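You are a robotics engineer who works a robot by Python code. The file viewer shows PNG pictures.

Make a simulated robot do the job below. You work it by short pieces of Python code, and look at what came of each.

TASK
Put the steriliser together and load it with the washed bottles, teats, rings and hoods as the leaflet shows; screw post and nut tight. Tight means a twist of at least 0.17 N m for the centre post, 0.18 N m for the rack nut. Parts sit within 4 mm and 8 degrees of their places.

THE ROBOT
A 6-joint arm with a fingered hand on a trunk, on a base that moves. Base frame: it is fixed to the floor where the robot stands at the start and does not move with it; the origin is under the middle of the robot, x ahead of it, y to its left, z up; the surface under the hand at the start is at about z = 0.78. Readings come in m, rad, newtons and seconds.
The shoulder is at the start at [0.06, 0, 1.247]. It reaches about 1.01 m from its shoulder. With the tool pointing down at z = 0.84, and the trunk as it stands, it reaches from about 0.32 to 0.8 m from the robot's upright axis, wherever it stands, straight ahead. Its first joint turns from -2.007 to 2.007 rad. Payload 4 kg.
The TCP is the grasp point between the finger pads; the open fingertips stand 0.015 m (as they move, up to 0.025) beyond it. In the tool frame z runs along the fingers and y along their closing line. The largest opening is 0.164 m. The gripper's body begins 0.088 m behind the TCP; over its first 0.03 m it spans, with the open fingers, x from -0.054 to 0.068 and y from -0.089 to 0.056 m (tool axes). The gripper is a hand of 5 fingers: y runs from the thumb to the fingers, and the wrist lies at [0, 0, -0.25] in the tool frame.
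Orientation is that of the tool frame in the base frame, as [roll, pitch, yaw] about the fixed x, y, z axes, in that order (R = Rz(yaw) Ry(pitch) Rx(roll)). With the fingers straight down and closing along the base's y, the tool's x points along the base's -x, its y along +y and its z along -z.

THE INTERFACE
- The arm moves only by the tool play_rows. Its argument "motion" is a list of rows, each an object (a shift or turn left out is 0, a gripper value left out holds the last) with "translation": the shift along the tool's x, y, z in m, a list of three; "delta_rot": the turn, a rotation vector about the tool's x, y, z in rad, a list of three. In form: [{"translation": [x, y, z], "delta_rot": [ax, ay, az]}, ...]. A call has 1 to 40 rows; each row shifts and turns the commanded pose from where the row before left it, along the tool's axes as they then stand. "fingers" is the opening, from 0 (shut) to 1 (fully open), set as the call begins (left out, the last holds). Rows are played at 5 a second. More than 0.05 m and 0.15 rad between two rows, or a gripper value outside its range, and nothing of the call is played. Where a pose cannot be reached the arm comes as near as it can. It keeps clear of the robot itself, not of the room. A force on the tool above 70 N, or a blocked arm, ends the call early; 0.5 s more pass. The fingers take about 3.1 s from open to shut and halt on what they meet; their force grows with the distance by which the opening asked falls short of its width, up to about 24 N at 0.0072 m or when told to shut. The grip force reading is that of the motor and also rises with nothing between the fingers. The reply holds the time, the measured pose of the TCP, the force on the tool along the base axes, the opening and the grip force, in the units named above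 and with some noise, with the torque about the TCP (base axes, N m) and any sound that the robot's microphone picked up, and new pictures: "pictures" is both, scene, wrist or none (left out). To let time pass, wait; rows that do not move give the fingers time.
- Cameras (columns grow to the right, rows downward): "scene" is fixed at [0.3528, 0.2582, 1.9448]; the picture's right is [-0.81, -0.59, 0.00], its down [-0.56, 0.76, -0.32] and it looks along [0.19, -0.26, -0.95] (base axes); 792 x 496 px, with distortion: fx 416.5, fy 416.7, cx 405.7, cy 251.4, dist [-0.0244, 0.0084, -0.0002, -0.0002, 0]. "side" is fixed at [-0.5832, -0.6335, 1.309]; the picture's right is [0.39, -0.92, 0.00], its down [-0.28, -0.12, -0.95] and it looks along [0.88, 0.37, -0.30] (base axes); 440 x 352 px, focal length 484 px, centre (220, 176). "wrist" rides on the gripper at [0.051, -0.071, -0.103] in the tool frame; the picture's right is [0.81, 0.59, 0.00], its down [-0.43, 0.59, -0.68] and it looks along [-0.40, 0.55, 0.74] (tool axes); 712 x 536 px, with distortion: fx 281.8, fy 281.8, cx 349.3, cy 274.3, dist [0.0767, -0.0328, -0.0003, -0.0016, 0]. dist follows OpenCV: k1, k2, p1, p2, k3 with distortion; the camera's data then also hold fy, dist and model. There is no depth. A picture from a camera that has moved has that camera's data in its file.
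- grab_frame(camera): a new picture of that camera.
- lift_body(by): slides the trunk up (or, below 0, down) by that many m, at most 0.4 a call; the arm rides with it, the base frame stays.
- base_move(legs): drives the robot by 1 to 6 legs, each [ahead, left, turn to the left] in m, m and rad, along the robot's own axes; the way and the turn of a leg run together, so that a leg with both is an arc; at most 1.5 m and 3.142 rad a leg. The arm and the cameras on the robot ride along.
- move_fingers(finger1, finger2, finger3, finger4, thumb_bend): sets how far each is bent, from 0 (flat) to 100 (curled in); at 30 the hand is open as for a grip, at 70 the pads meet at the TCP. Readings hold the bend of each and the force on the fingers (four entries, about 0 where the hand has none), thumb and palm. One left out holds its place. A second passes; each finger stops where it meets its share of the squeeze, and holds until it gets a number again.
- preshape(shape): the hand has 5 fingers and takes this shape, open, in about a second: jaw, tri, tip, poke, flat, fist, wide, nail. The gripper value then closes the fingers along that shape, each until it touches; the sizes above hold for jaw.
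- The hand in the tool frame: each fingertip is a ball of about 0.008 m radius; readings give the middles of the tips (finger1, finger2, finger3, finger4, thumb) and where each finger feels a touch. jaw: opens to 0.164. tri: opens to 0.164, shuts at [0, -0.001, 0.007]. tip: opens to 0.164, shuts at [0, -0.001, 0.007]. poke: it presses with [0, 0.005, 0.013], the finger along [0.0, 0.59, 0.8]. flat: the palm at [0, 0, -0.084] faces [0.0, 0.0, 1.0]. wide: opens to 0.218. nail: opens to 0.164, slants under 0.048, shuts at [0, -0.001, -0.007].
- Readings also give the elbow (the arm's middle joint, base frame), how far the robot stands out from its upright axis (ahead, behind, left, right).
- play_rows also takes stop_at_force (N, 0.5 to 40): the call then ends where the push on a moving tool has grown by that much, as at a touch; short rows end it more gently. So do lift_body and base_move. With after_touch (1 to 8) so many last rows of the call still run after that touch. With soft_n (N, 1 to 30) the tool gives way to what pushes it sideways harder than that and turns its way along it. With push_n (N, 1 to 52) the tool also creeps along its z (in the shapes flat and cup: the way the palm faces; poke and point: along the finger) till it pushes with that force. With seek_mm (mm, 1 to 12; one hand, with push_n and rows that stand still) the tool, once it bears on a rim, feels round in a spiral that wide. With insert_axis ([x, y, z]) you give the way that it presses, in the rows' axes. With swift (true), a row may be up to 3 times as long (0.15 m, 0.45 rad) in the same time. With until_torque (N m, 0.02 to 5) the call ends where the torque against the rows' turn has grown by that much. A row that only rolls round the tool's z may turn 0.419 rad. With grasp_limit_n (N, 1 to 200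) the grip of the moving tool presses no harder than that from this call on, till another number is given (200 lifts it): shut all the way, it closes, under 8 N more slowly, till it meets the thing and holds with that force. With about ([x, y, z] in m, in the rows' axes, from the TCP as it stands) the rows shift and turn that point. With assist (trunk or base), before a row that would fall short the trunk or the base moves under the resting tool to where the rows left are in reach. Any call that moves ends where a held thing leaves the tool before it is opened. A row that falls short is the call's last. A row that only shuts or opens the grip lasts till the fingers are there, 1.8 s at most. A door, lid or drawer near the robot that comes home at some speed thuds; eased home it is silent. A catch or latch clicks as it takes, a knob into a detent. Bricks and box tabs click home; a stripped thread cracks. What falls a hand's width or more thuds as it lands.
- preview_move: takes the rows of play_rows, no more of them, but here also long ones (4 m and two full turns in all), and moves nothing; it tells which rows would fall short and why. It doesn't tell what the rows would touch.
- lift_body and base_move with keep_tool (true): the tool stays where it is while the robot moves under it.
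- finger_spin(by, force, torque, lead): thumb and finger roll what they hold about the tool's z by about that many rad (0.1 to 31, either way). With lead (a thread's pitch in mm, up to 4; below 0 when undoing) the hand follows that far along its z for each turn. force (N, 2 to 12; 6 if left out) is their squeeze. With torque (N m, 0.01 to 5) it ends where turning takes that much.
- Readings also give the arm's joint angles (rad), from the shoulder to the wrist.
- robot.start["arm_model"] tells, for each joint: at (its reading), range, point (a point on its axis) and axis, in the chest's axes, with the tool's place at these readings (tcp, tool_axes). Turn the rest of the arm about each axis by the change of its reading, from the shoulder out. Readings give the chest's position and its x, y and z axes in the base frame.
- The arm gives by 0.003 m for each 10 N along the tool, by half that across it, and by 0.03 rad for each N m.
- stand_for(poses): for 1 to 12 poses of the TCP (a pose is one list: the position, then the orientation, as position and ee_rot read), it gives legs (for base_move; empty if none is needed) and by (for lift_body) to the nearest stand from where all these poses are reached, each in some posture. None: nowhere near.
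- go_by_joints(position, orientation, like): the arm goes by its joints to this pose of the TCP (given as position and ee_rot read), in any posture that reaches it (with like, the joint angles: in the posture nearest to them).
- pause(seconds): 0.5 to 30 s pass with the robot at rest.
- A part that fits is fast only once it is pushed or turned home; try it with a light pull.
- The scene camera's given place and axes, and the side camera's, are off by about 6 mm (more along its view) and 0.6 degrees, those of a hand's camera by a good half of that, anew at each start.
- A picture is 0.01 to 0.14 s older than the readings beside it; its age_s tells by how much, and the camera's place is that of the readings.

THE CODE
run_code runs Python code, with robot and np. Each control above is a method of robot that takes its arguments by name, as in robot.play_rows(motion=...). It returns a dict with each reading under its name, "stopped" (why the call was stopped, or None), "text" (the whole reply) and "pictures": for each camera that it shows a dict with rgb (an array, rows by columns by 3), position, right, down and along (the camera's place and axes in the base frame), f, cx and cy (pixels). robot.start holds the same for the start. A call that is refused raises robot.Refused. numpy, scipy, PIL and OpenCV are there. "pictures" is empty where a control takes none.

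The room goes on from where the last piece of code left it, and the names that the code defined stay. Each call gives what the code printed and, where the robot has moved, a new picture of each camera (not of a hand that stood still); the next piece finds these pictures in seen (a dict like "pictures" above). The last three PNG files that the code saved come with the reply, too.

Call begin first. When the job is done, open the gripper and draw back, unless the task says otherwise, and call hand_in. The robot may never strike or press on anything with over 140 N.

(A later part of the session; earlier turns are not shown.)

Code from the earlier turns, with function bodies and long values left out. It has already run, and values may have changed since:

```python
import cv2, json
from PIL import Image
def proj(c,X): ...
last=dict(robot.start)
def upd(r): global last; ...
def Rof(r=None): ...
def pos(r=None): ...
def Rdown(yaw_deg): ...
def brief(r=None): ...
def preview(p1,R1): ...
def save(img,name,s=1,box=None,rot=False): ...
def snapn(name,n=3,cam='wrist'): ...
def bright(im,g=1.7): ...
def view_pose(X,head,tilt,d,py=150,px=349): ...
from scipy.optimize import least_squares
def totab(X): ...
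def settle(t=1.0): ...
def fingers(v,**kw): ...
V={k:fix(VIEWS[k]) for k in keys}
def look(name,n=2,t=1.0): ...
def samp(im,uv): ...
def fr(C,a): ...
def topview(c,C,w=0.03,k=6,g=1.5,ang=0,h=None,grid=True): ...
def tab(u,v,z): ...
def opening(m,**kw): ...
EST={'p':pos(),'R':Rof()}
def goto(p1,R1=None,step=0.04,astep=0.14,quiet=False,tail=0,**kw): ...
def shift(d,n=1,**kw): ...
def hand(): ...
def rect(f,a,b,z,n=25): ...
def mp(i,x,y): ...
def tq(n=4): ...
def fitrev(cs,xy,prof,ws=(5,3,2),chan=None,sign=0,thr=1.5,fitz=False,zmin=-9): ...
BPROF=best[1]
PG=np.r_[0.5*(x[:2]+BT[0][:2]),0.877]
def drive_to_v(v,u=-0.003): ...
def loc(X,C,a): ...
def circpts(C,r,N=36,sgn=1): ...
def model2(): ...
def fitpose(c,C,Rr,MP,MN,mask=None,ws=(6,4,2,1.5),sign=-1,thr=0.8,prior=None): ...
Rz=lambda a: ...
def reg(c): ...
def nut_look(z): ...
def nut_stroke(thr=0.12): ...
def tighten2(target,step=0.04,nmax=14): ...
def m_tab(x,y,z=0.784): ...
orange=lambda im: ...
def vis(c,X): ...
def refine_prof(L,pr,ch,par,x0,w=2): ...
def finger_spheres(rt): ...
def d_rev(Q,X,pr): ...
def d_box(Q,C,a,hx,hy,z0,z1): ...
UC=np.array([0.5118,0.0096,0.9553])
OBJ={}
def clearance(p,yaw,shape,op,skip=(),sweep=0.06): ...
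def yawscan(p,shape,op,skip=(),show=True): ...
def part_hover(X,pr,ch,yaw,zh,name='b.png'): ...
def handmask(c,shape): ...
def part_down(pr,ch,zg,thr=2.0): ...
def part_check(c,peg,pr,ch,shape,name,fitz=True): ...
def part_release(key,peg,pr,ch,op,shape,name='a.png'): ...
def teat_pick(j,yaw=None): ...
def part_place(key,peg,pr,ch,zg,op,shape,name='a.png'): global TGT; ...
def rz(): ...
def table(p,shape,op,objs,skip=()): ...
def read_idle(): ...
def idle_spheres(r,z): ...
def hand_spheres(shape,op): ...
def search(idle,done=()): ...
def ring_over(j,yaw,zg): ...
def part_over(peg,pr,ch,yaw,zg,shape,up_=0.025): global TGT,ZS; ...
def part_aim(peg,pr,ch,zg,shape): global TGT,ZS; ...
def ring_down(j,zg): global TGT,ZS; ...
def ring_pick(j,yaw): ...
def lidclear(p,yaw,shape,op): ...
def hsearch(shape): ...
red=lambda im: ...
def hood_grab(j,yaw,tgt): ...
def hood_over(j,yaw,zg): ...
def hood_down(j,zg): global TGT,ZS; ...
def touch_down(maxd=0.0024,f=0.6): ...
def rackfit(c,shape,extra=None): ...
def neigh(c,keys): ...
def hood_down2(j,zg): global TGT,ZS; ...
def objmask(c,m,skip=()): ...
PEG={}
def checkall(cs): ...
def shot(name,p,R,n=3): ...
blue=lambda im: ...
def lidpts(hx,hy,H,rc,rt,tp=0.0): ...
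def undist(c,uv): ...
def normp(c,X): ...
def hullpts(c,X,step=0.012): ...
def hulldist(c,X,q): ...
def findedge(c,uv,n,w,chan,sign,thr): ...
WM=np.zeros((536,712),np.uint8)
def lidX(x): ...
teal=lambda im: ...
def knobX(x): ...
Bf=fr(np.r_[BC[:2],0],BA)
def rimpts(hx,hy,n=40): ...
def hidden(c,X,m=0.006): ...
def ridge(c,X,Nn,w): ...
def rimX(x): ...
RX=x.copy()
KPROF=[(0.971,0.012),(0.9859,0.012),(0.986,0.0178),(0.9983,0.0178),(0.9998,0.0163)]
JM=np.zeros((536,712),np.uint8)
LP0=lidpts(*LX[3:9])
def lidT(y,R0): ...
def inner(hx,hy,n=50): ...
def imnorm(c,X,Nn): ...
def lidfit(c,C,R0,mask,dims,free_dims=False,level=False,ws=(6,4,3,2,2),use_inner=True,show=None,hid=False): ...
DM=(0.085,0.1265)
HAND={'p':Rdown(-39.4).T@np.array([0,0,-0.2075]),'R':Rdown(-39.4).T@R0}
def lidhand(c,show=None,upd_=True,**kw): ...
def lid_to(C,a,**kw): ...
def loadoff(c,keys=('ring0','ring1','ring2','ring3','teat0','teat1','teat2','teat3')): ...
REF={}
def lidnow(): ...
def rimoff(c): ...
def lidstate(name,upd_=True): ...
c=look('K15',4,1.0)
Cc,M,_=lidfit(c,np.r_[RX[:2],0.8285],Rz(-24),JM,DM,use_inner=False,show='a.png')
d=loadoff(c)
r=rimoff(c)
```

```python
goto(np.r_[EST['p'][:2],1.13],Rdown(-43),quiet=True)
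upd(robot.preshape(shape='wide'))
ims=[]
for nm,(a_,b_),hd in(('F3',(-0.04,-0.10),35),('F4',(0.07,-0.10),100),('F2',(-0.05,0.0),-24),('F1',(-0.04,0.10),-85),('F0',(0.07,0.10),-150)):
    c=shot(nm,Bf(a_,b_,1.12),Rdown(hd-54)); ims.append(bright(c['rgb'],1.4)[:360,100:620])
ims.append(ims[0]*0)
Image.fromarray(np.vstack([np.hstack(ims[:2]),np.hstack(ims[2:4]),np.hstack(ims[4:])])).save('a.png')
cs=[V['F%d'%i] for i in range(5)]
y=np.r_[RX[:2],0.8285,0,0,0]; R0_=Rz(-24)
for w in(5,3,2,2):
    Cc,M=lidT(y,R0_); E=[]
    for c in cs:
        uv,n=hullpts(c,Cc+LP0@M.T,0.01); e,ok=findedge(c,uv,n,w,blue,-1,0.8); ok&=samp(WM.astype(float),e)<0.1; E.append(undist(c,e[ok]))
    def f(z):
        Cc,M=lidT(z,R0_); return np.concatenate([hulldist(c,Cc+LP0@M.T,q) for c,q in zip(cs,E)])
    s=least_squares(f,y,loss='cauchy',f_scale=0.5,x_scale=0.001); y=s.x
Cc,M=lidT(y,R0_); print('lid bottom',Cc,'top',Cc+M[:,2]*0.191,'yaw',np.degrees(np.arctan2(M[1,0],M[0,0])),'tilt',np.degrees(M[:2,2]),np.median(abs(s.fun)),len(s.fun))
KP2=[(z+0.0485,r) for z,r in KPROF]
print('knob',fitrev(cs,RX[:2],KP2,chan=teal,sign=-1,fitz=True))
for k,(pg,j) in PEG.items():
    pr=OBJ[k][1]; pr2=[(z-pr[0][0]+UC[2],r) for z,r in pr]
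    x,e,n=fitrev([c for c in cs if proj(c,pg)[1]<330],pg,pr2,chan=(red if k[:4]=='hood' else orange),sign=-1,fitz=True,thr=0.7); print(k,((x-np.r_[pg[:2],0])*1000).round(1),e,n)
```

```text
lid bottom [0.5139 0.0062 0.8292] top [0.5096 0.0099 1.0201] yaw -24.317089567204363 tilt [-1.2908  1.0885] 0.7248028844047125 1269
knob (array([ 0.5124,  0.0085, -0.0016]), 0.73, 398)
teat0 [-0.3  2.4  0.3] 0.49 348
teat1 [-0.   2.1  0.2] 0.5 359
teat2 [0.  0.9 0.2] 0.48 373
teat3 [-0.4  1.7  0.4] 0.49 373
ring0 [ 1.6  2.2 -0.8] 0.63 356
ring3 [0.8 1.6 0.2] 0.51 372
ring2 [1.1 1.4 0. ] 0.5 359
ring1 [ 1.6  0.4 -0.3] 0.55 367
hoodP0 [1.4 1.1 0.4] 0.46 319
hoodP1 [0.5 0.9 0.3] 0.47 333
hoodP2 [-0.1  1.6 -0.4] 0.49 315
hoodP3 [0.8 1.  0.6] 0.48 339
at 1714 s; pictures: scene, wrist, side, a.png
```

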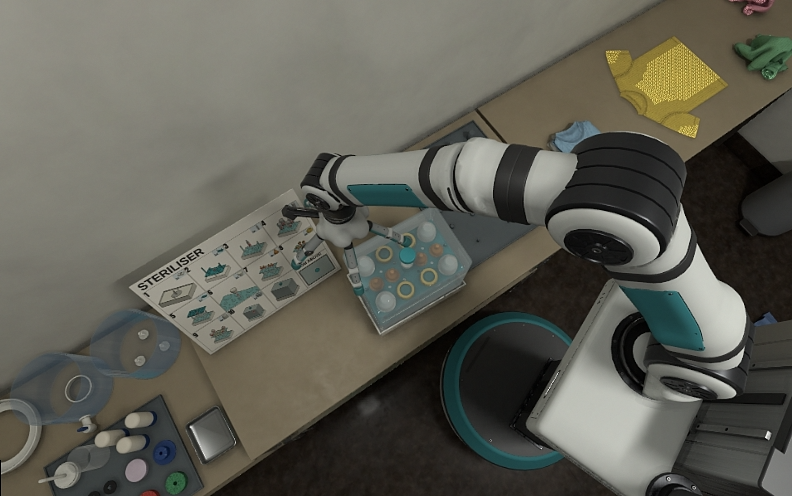

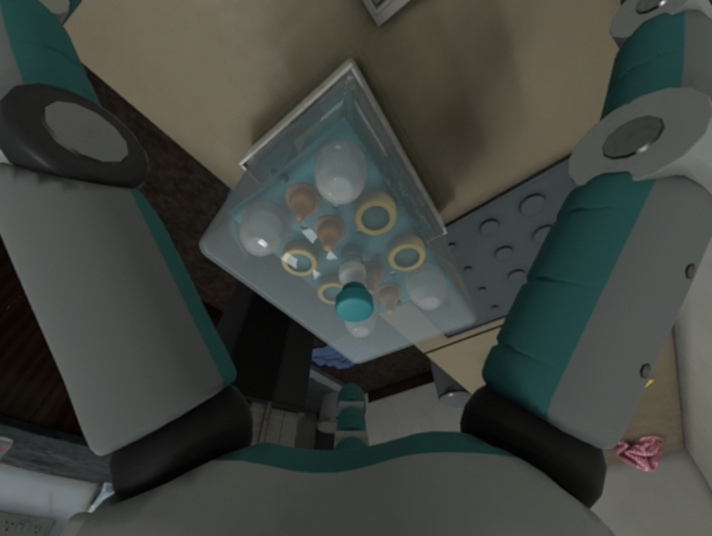

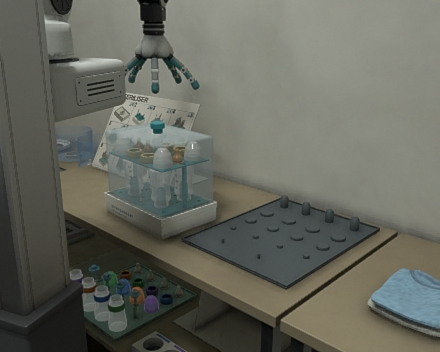

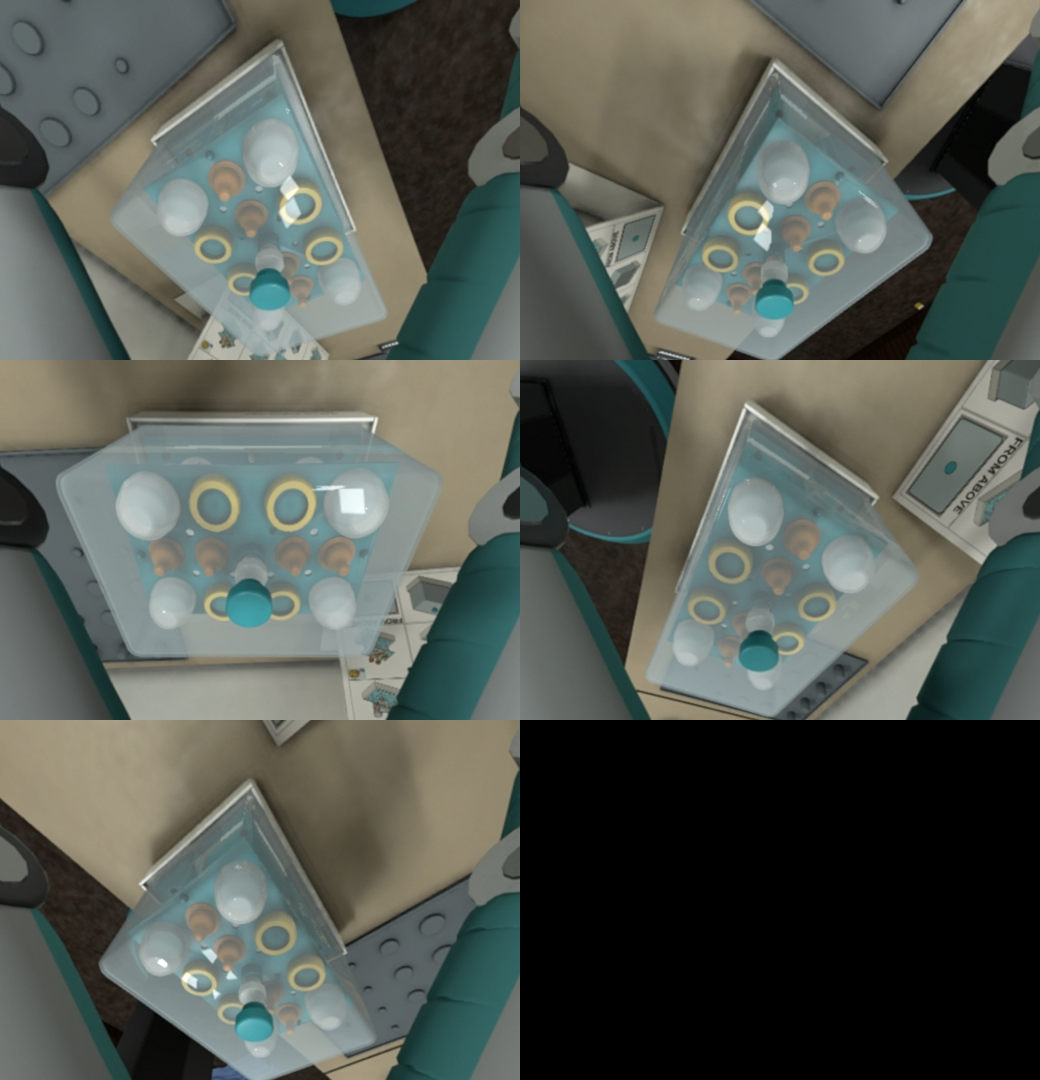

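```python
def viewfix(c):
    # shift of this view, from the rings and teats
    D=[]
    for k in('ring0','ring1','ring2','ring3','teat0','teat1','teat2','teat3'):
        pr=OBJ[k][1]; X=np.r_[REF[k],UC[2]]; pr2=[(z-pr[0][0]+UC[2],r) for z,r in pr]
        x,e,n=fitrev([c],X,pr2,chan=orange,sign=-1,thr=0.7)
        if n>60 and e<0.6: D.append((x-X)[:2])
    d=np.median(D,0); c2=dict(c); c2['position']=c['position']-np.r_[d,0]; print('view shift',(d*1000).round(1),len(D)); return c2
cs2=[viewfix(c) for c in cs]
y=np.r_[0.5124,0.009,0.828,0,0,0]
for w in(4,3,2,2):
    Cc,M=lidT(y,R0_); E=[]
    for c in cs2:
        uv,n=hullpts(c,Cc+LP0@M.T,0.01); e,ok=findedge(c,uv,n,w,blue,-1,0.8); ok&=samp(WM.astype(float),e)<0.1
        bm=np.zeros((536,712),np.uint8); P_=np.concatenate([rect(fr(np.r_[RX[:2],0],-24),0.1,0.142,z) for z in(0.78,0.85)]); cv2.fillPoly(bm,[cv2.convexHull(proj(c,P_).astype(np.int32))],1)
        ok&=samp(bm.astype(float),e)<0.1; E.append(undist(c,e[ok]))
    def f(z):
        Cc,M=lidT(z,R0_); return np.concatenate([hulldist(c,Cc+LP0@M.T,q) for c,q in zip(cs2,E)])
    s=least_squares(f,y,loss='cauchy',f_scale=0.5,x_scale=0.001); y=s.x
Cc,M=lidT(y,R0_); print('lid bottom',Cc,'top',Cc+M[:,2]*0.191,'yaw',np.degrees(np.arctan2(M[1,0],M[0,0])),'tilt',np.degrees(M[:2,2]),np.median(abs(s.fun)),len(s.fun))
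print('bottom vs rim centre mm',((Cc-RX[:3])*1000).round(1),'knob',fitrev(cs2,RX[:2],KP2,chan=teal,sign=-1,fitz=True))
Rf=fr(RX[:3],np.degrees(RX[3]))
ims=[topview(V[k],Rf(a*0.08,b*0.12,0),w=0.025,k=9,ang=np.degrees(RX[3]),g=1.7) for k,a,b in(('F0',1,1),('F4',1,-1),('F1',-1,1),('F3',-1,-1))]
Image.fromarray(np.vstack([np.hstack(ims[:2]),np.hstack(ims[2:])])).save('a.png')
sd=snapn('S9',4,'side'); save(bright(sd['rgb'],1.4),'b.png',7,(95,110,235,250))
```

```text
view shift [1.  1.5] 7
view shift [ 0.  -1.8] 7
view shift [0.3 0.5] 7
view shift [-1.4 -1. ] 7
view shift [0.6 1.4] 7
lid bottom [0.5122 0.0072 0.8288] top [0.5119 0.0083 1.0198] yaw -23.834179369756605 tilt [-0.0887  0.3333] 0.48169192170729447 776
bottom vs rim centre mm [ 0.7 -2.4 -9.4] knob (array([ 0.5123,  0.0079, -0.0019]), 0.28, 400)
at 1714 s; pictures: a.png, b.png
```

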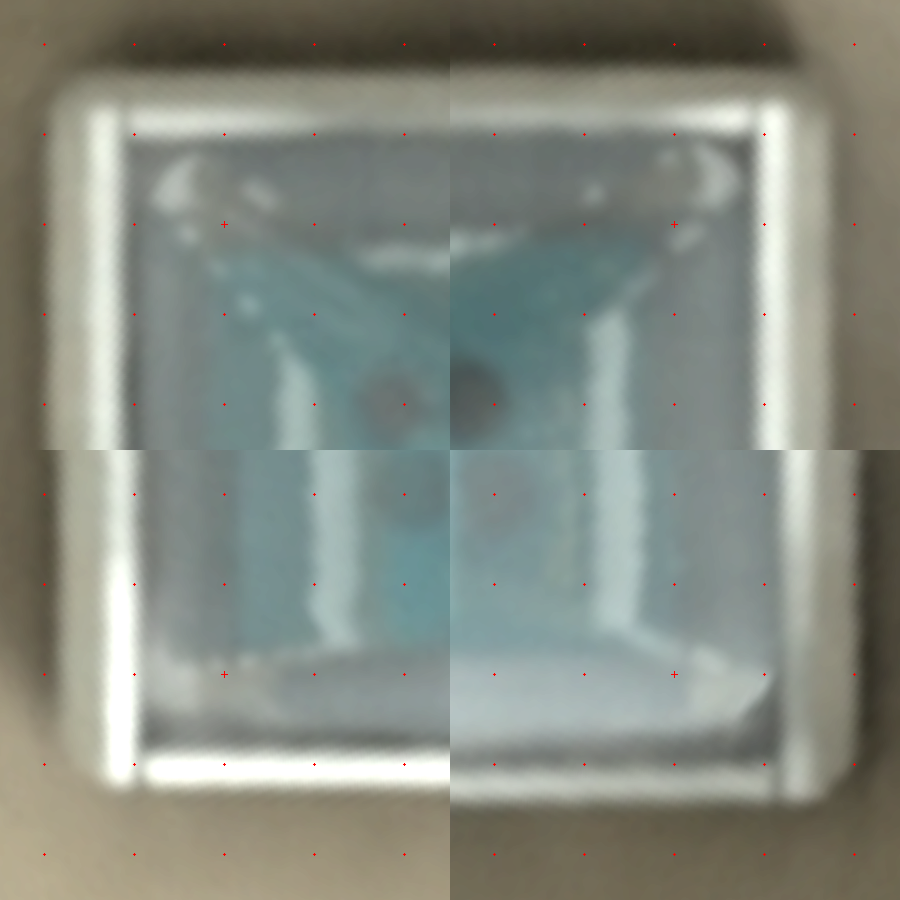

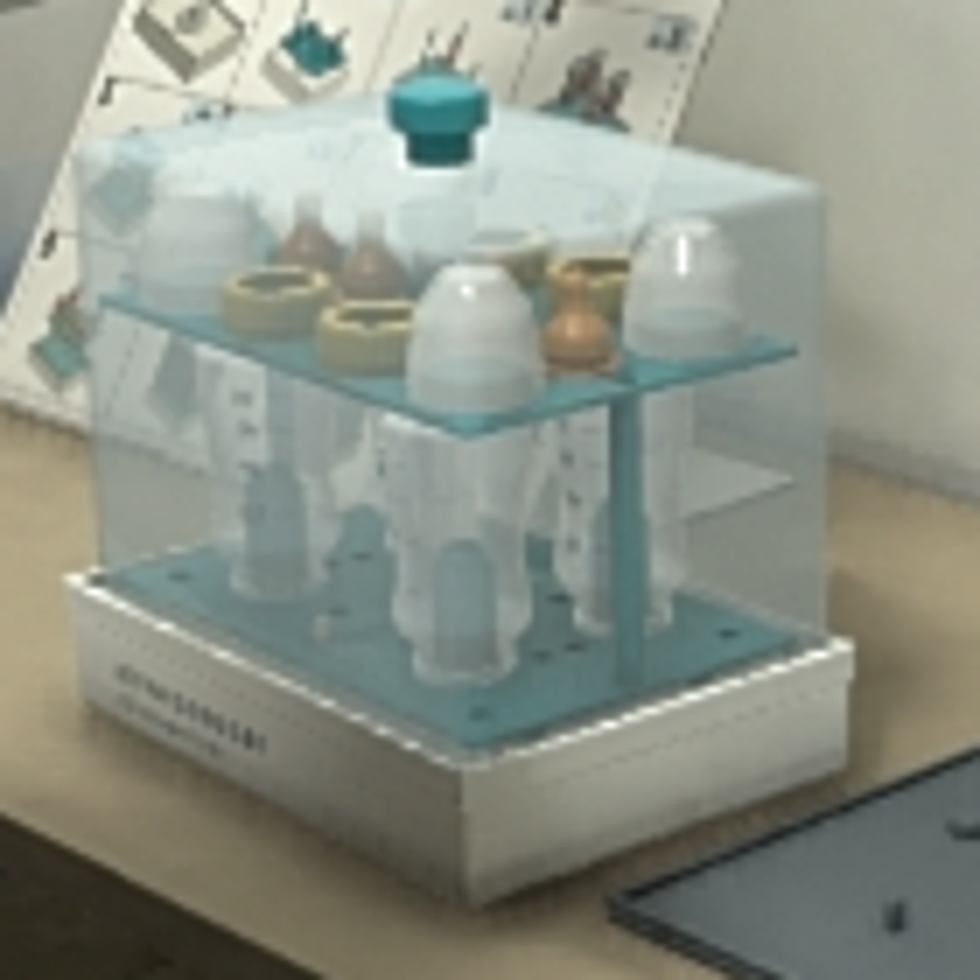

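```python
goto(np.r_[EST['p'][:2],1.15],quiet=True)
goto(tab(0.50,0.30,1.15),Rdown(-164),quiet=True)
XB=np.r_[RX[:2],0.875]
pL,RL=view_pose(XB,-114,25,0.46,py=230); pR,RR=view_pose(XB,66,25,0.46,py=230)
def lidgap(p,R):
    t=np.array(last['fingertips']); Q=p+np.r_[t,[[0,0,-0.1]],[[0.051,-0.071,-0.103]]]@R.T
    return (d_box(Q,np.r_[RX[:2],0],-24,0.094,0.135,0.78,1.05)*1000).round(),totab(Q).round(3)
for p_,R_ in((pL,RL),(pR,RR)): print(totab(p_),lidgap(p_,R_))
preview(pL,RL); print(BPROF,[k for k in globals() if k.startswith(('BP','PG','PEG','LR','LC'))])
```

```text
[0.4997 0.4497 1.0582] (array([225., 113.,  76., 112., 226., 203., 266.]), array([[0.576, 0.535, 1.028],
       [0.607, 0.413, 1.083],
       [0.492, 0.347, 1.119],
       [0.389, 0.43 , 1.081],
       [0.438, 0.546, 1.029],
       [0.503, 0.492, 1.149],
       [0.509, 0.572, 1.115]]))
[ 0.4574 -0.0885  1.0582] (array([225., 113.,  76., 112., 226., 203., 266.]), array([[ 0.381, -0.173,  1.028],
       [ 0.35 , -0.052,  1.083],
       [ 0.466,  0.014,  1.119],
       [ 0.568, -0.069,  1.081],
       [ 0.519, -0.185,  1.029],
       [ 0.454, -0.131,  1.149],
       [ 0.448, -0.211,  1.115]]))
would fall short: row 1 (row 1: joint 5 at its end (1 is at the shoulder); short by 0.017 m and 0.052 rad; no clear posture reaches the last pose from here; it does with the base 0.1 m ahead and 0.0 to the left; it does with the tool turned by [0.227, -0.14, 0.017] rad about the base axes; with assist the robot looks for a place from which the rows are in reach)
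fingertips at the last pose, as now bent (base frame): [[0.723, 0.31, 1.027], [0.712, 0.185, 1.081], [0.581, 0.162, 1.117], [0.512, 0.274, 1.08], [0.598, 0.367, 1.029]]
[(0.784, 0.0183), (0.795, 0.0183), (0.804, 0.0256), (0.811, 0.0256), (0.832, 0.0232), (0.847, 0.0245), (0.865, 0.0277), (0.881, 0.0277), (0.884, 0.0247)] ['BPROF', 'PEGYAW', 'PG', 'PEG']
at 1716 s; pictures: scene, wrist, side
```

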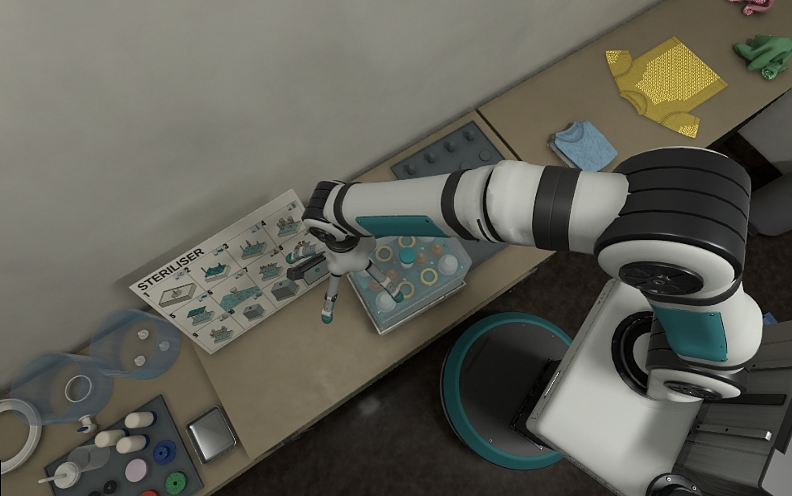

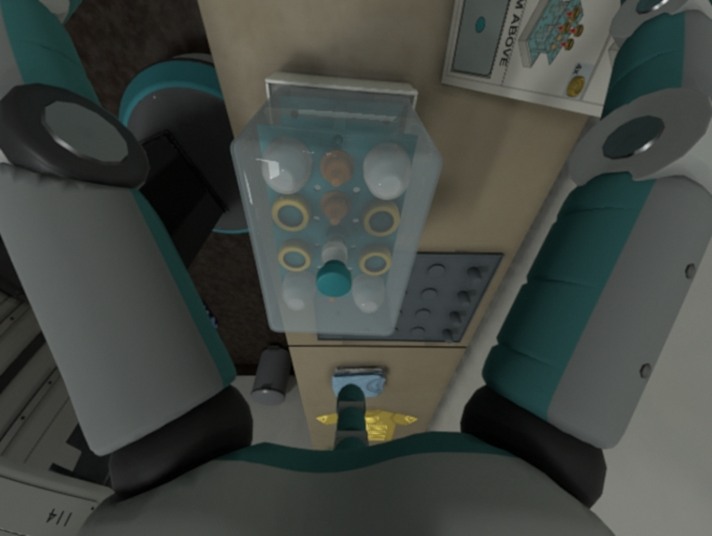

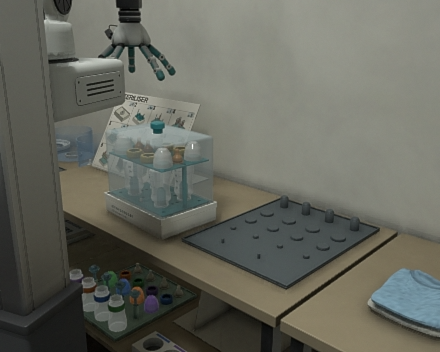

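```python
print(PG)
pL=Bf(0,0.31,0.98); pR=Bf(0,-0.31,0.98)
goto(np.r_[pL[:2],1.15],Rdown(-168),quiet=True); assert not last['stopped']
goto(pL,step=0.02,stop_at_force=3,quiet=True); assert not last['stopped']
cL=look('BL',6,1.0)
goto(np.r_[pL[:2],1.15],quiet=True); goto(np.r_[pR[:2],1.15],Rdown(12),quiet=True); assert not last['stopped']
goto(pR,step=0.02,stop_at_force=3,quiet=True); assert not last['stopped']
cR=look('BR',6,1.0)
goto(np.r_[pR[:2],1.15],quiet=True)
save(bright(cL['rgb'],1.6),'a.png',4,(235,200,485,440)); save(bright(cR['rgb'],1.6),'b.png',4,(235,200,485,440))
```

```text
[ 0.7104 -0.2952  0.877 ]
at 1743 s; pictures: scene, wrist, side, a.png, b.png
```

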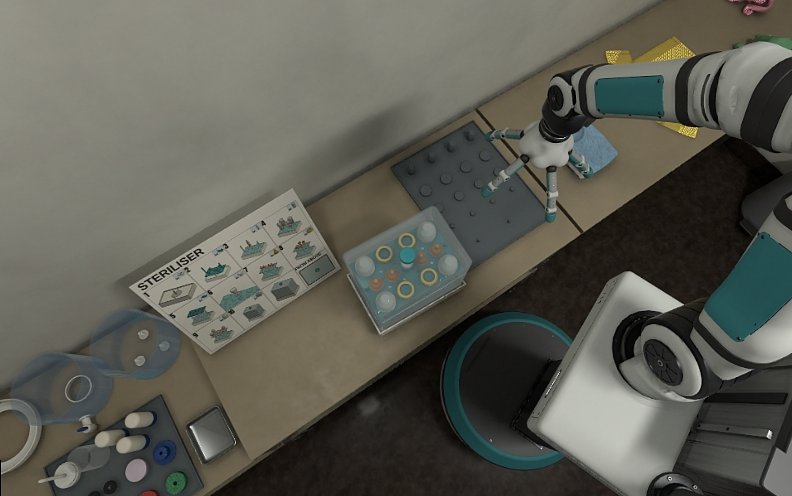

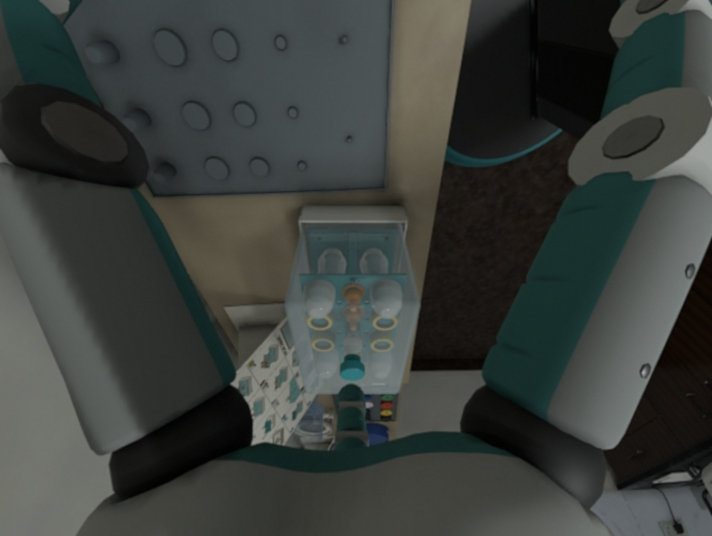

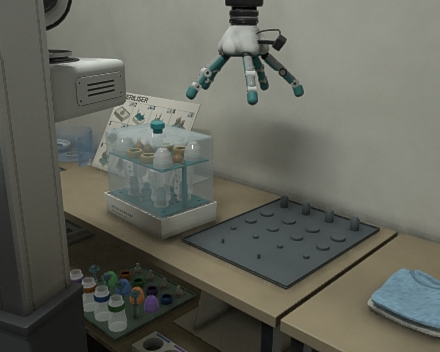

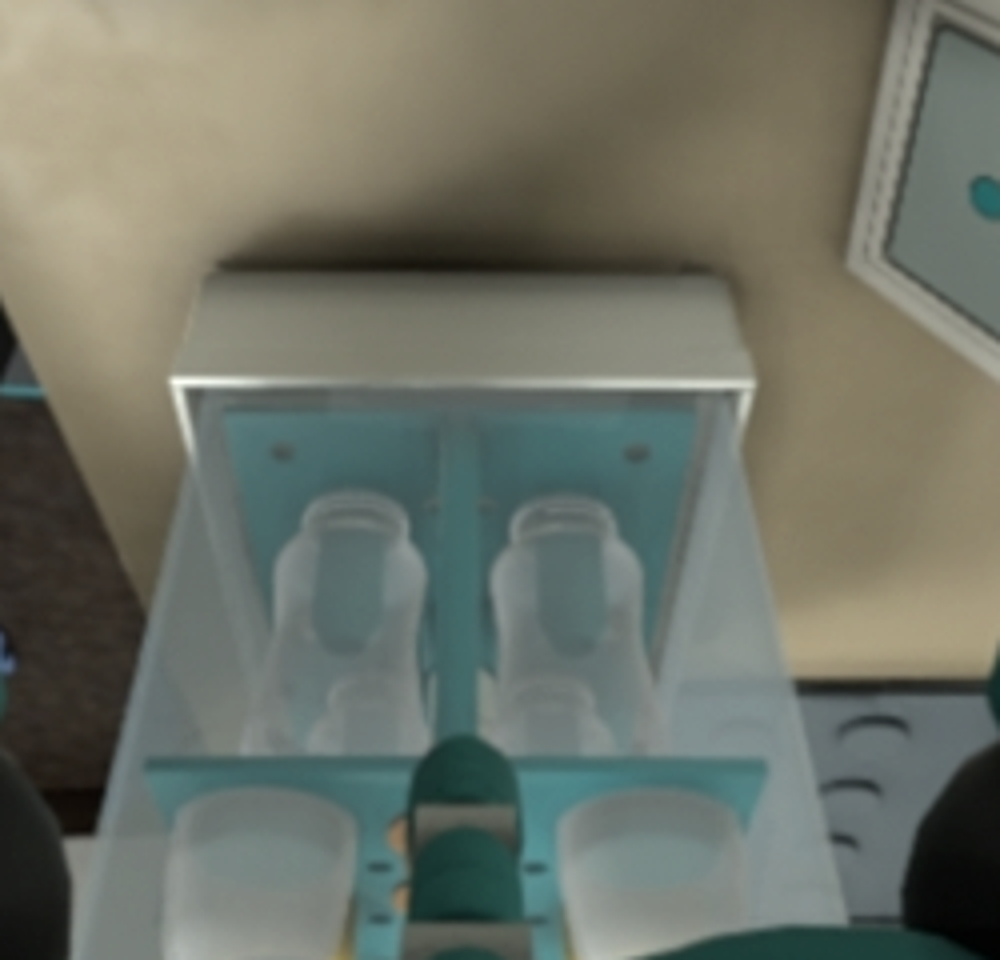

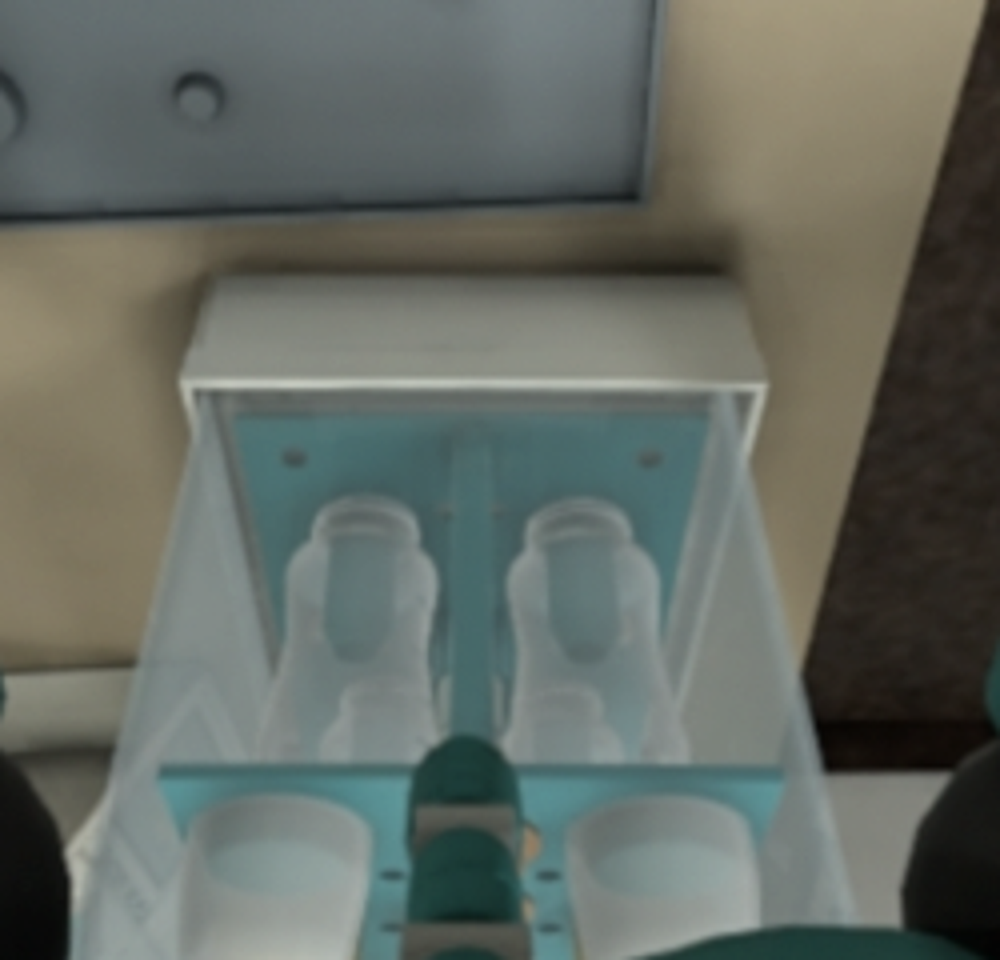

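```python
upd(robot.preshape(shape='jaw')); fingers(1.0); 
goto(tab(0.38,-0.17,1.20),Rdown(-74),quiet=True); settle(2); brief(); hand()
sc=snapn('END',4,'scene'); save(bright(sc['rgb'],1.4),'a.png',4,(280,110,580,350))
```

```text
t 1749.1 p [ 0.3003 -0.2876  1.2018] yaw -73.7 z [ 0.002 -0.001 -1.   ] F [0.8, 0.5, -0.2] T [-0.01, 0.02, 0.01] open 0.1641 ff [0.0, 0.0, 0.1, 0.0, 0.0, 0.1] q [0.768, -0.003, 0.0, 2.33, 0.002, 0.813, -1.052]  
open 0.1641 grip 0.0 ff [0.0, 0.0, 0.1, 0.0, 0.0, 0.1] r [90.4 90.8 91.1 88.8 90. ] z [7.1 6.4 8.4 6.4 6.5] F [-0.08, -0.19, -0.04] T [-0.01, 0.02, 0.01]
at 1749 s; pictures: scene, wrist, side, a.png
```

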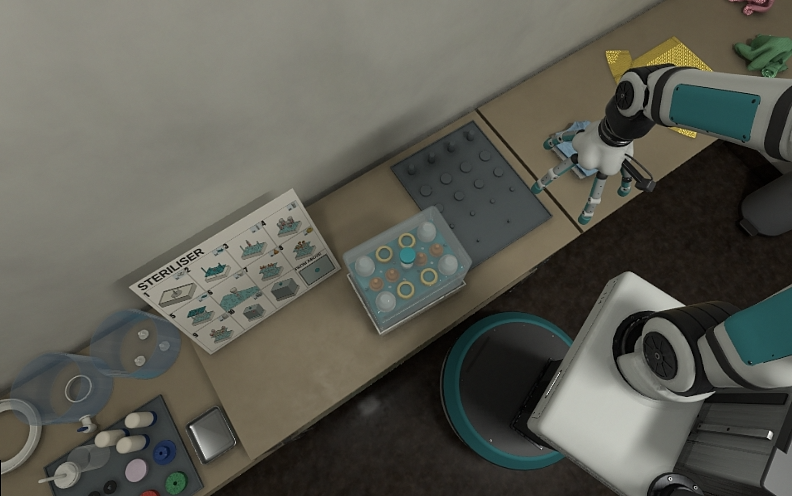

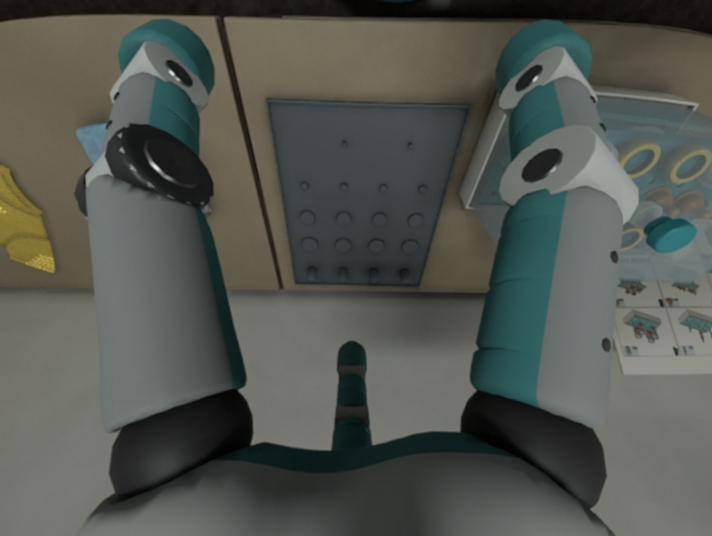

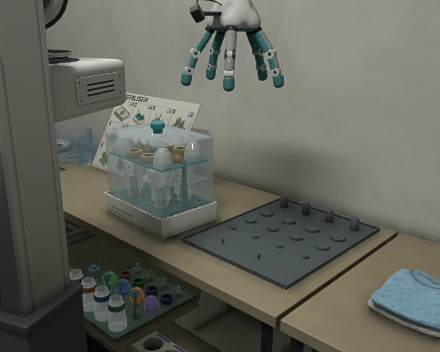

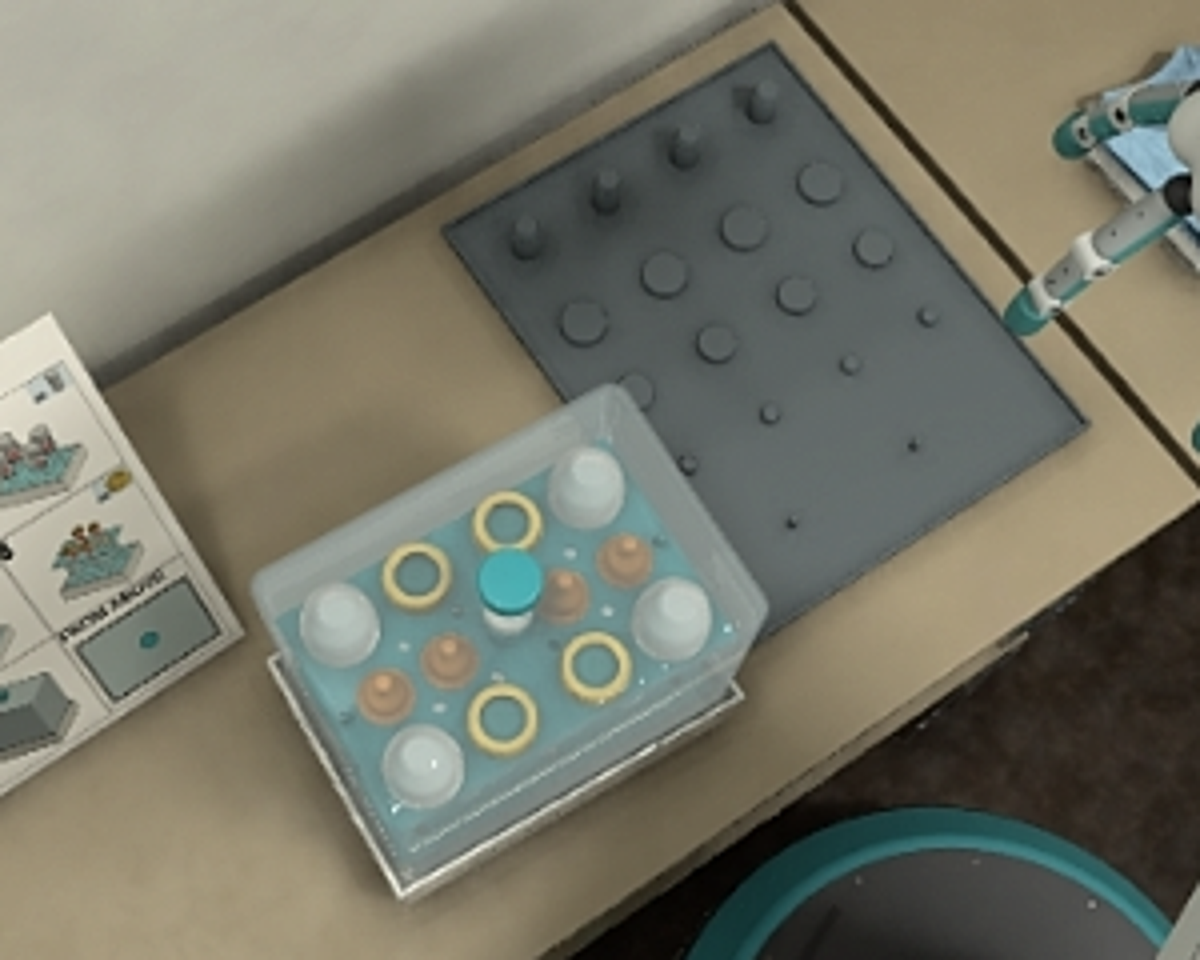

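Request:
hand_in()

```text
Handed in.
```

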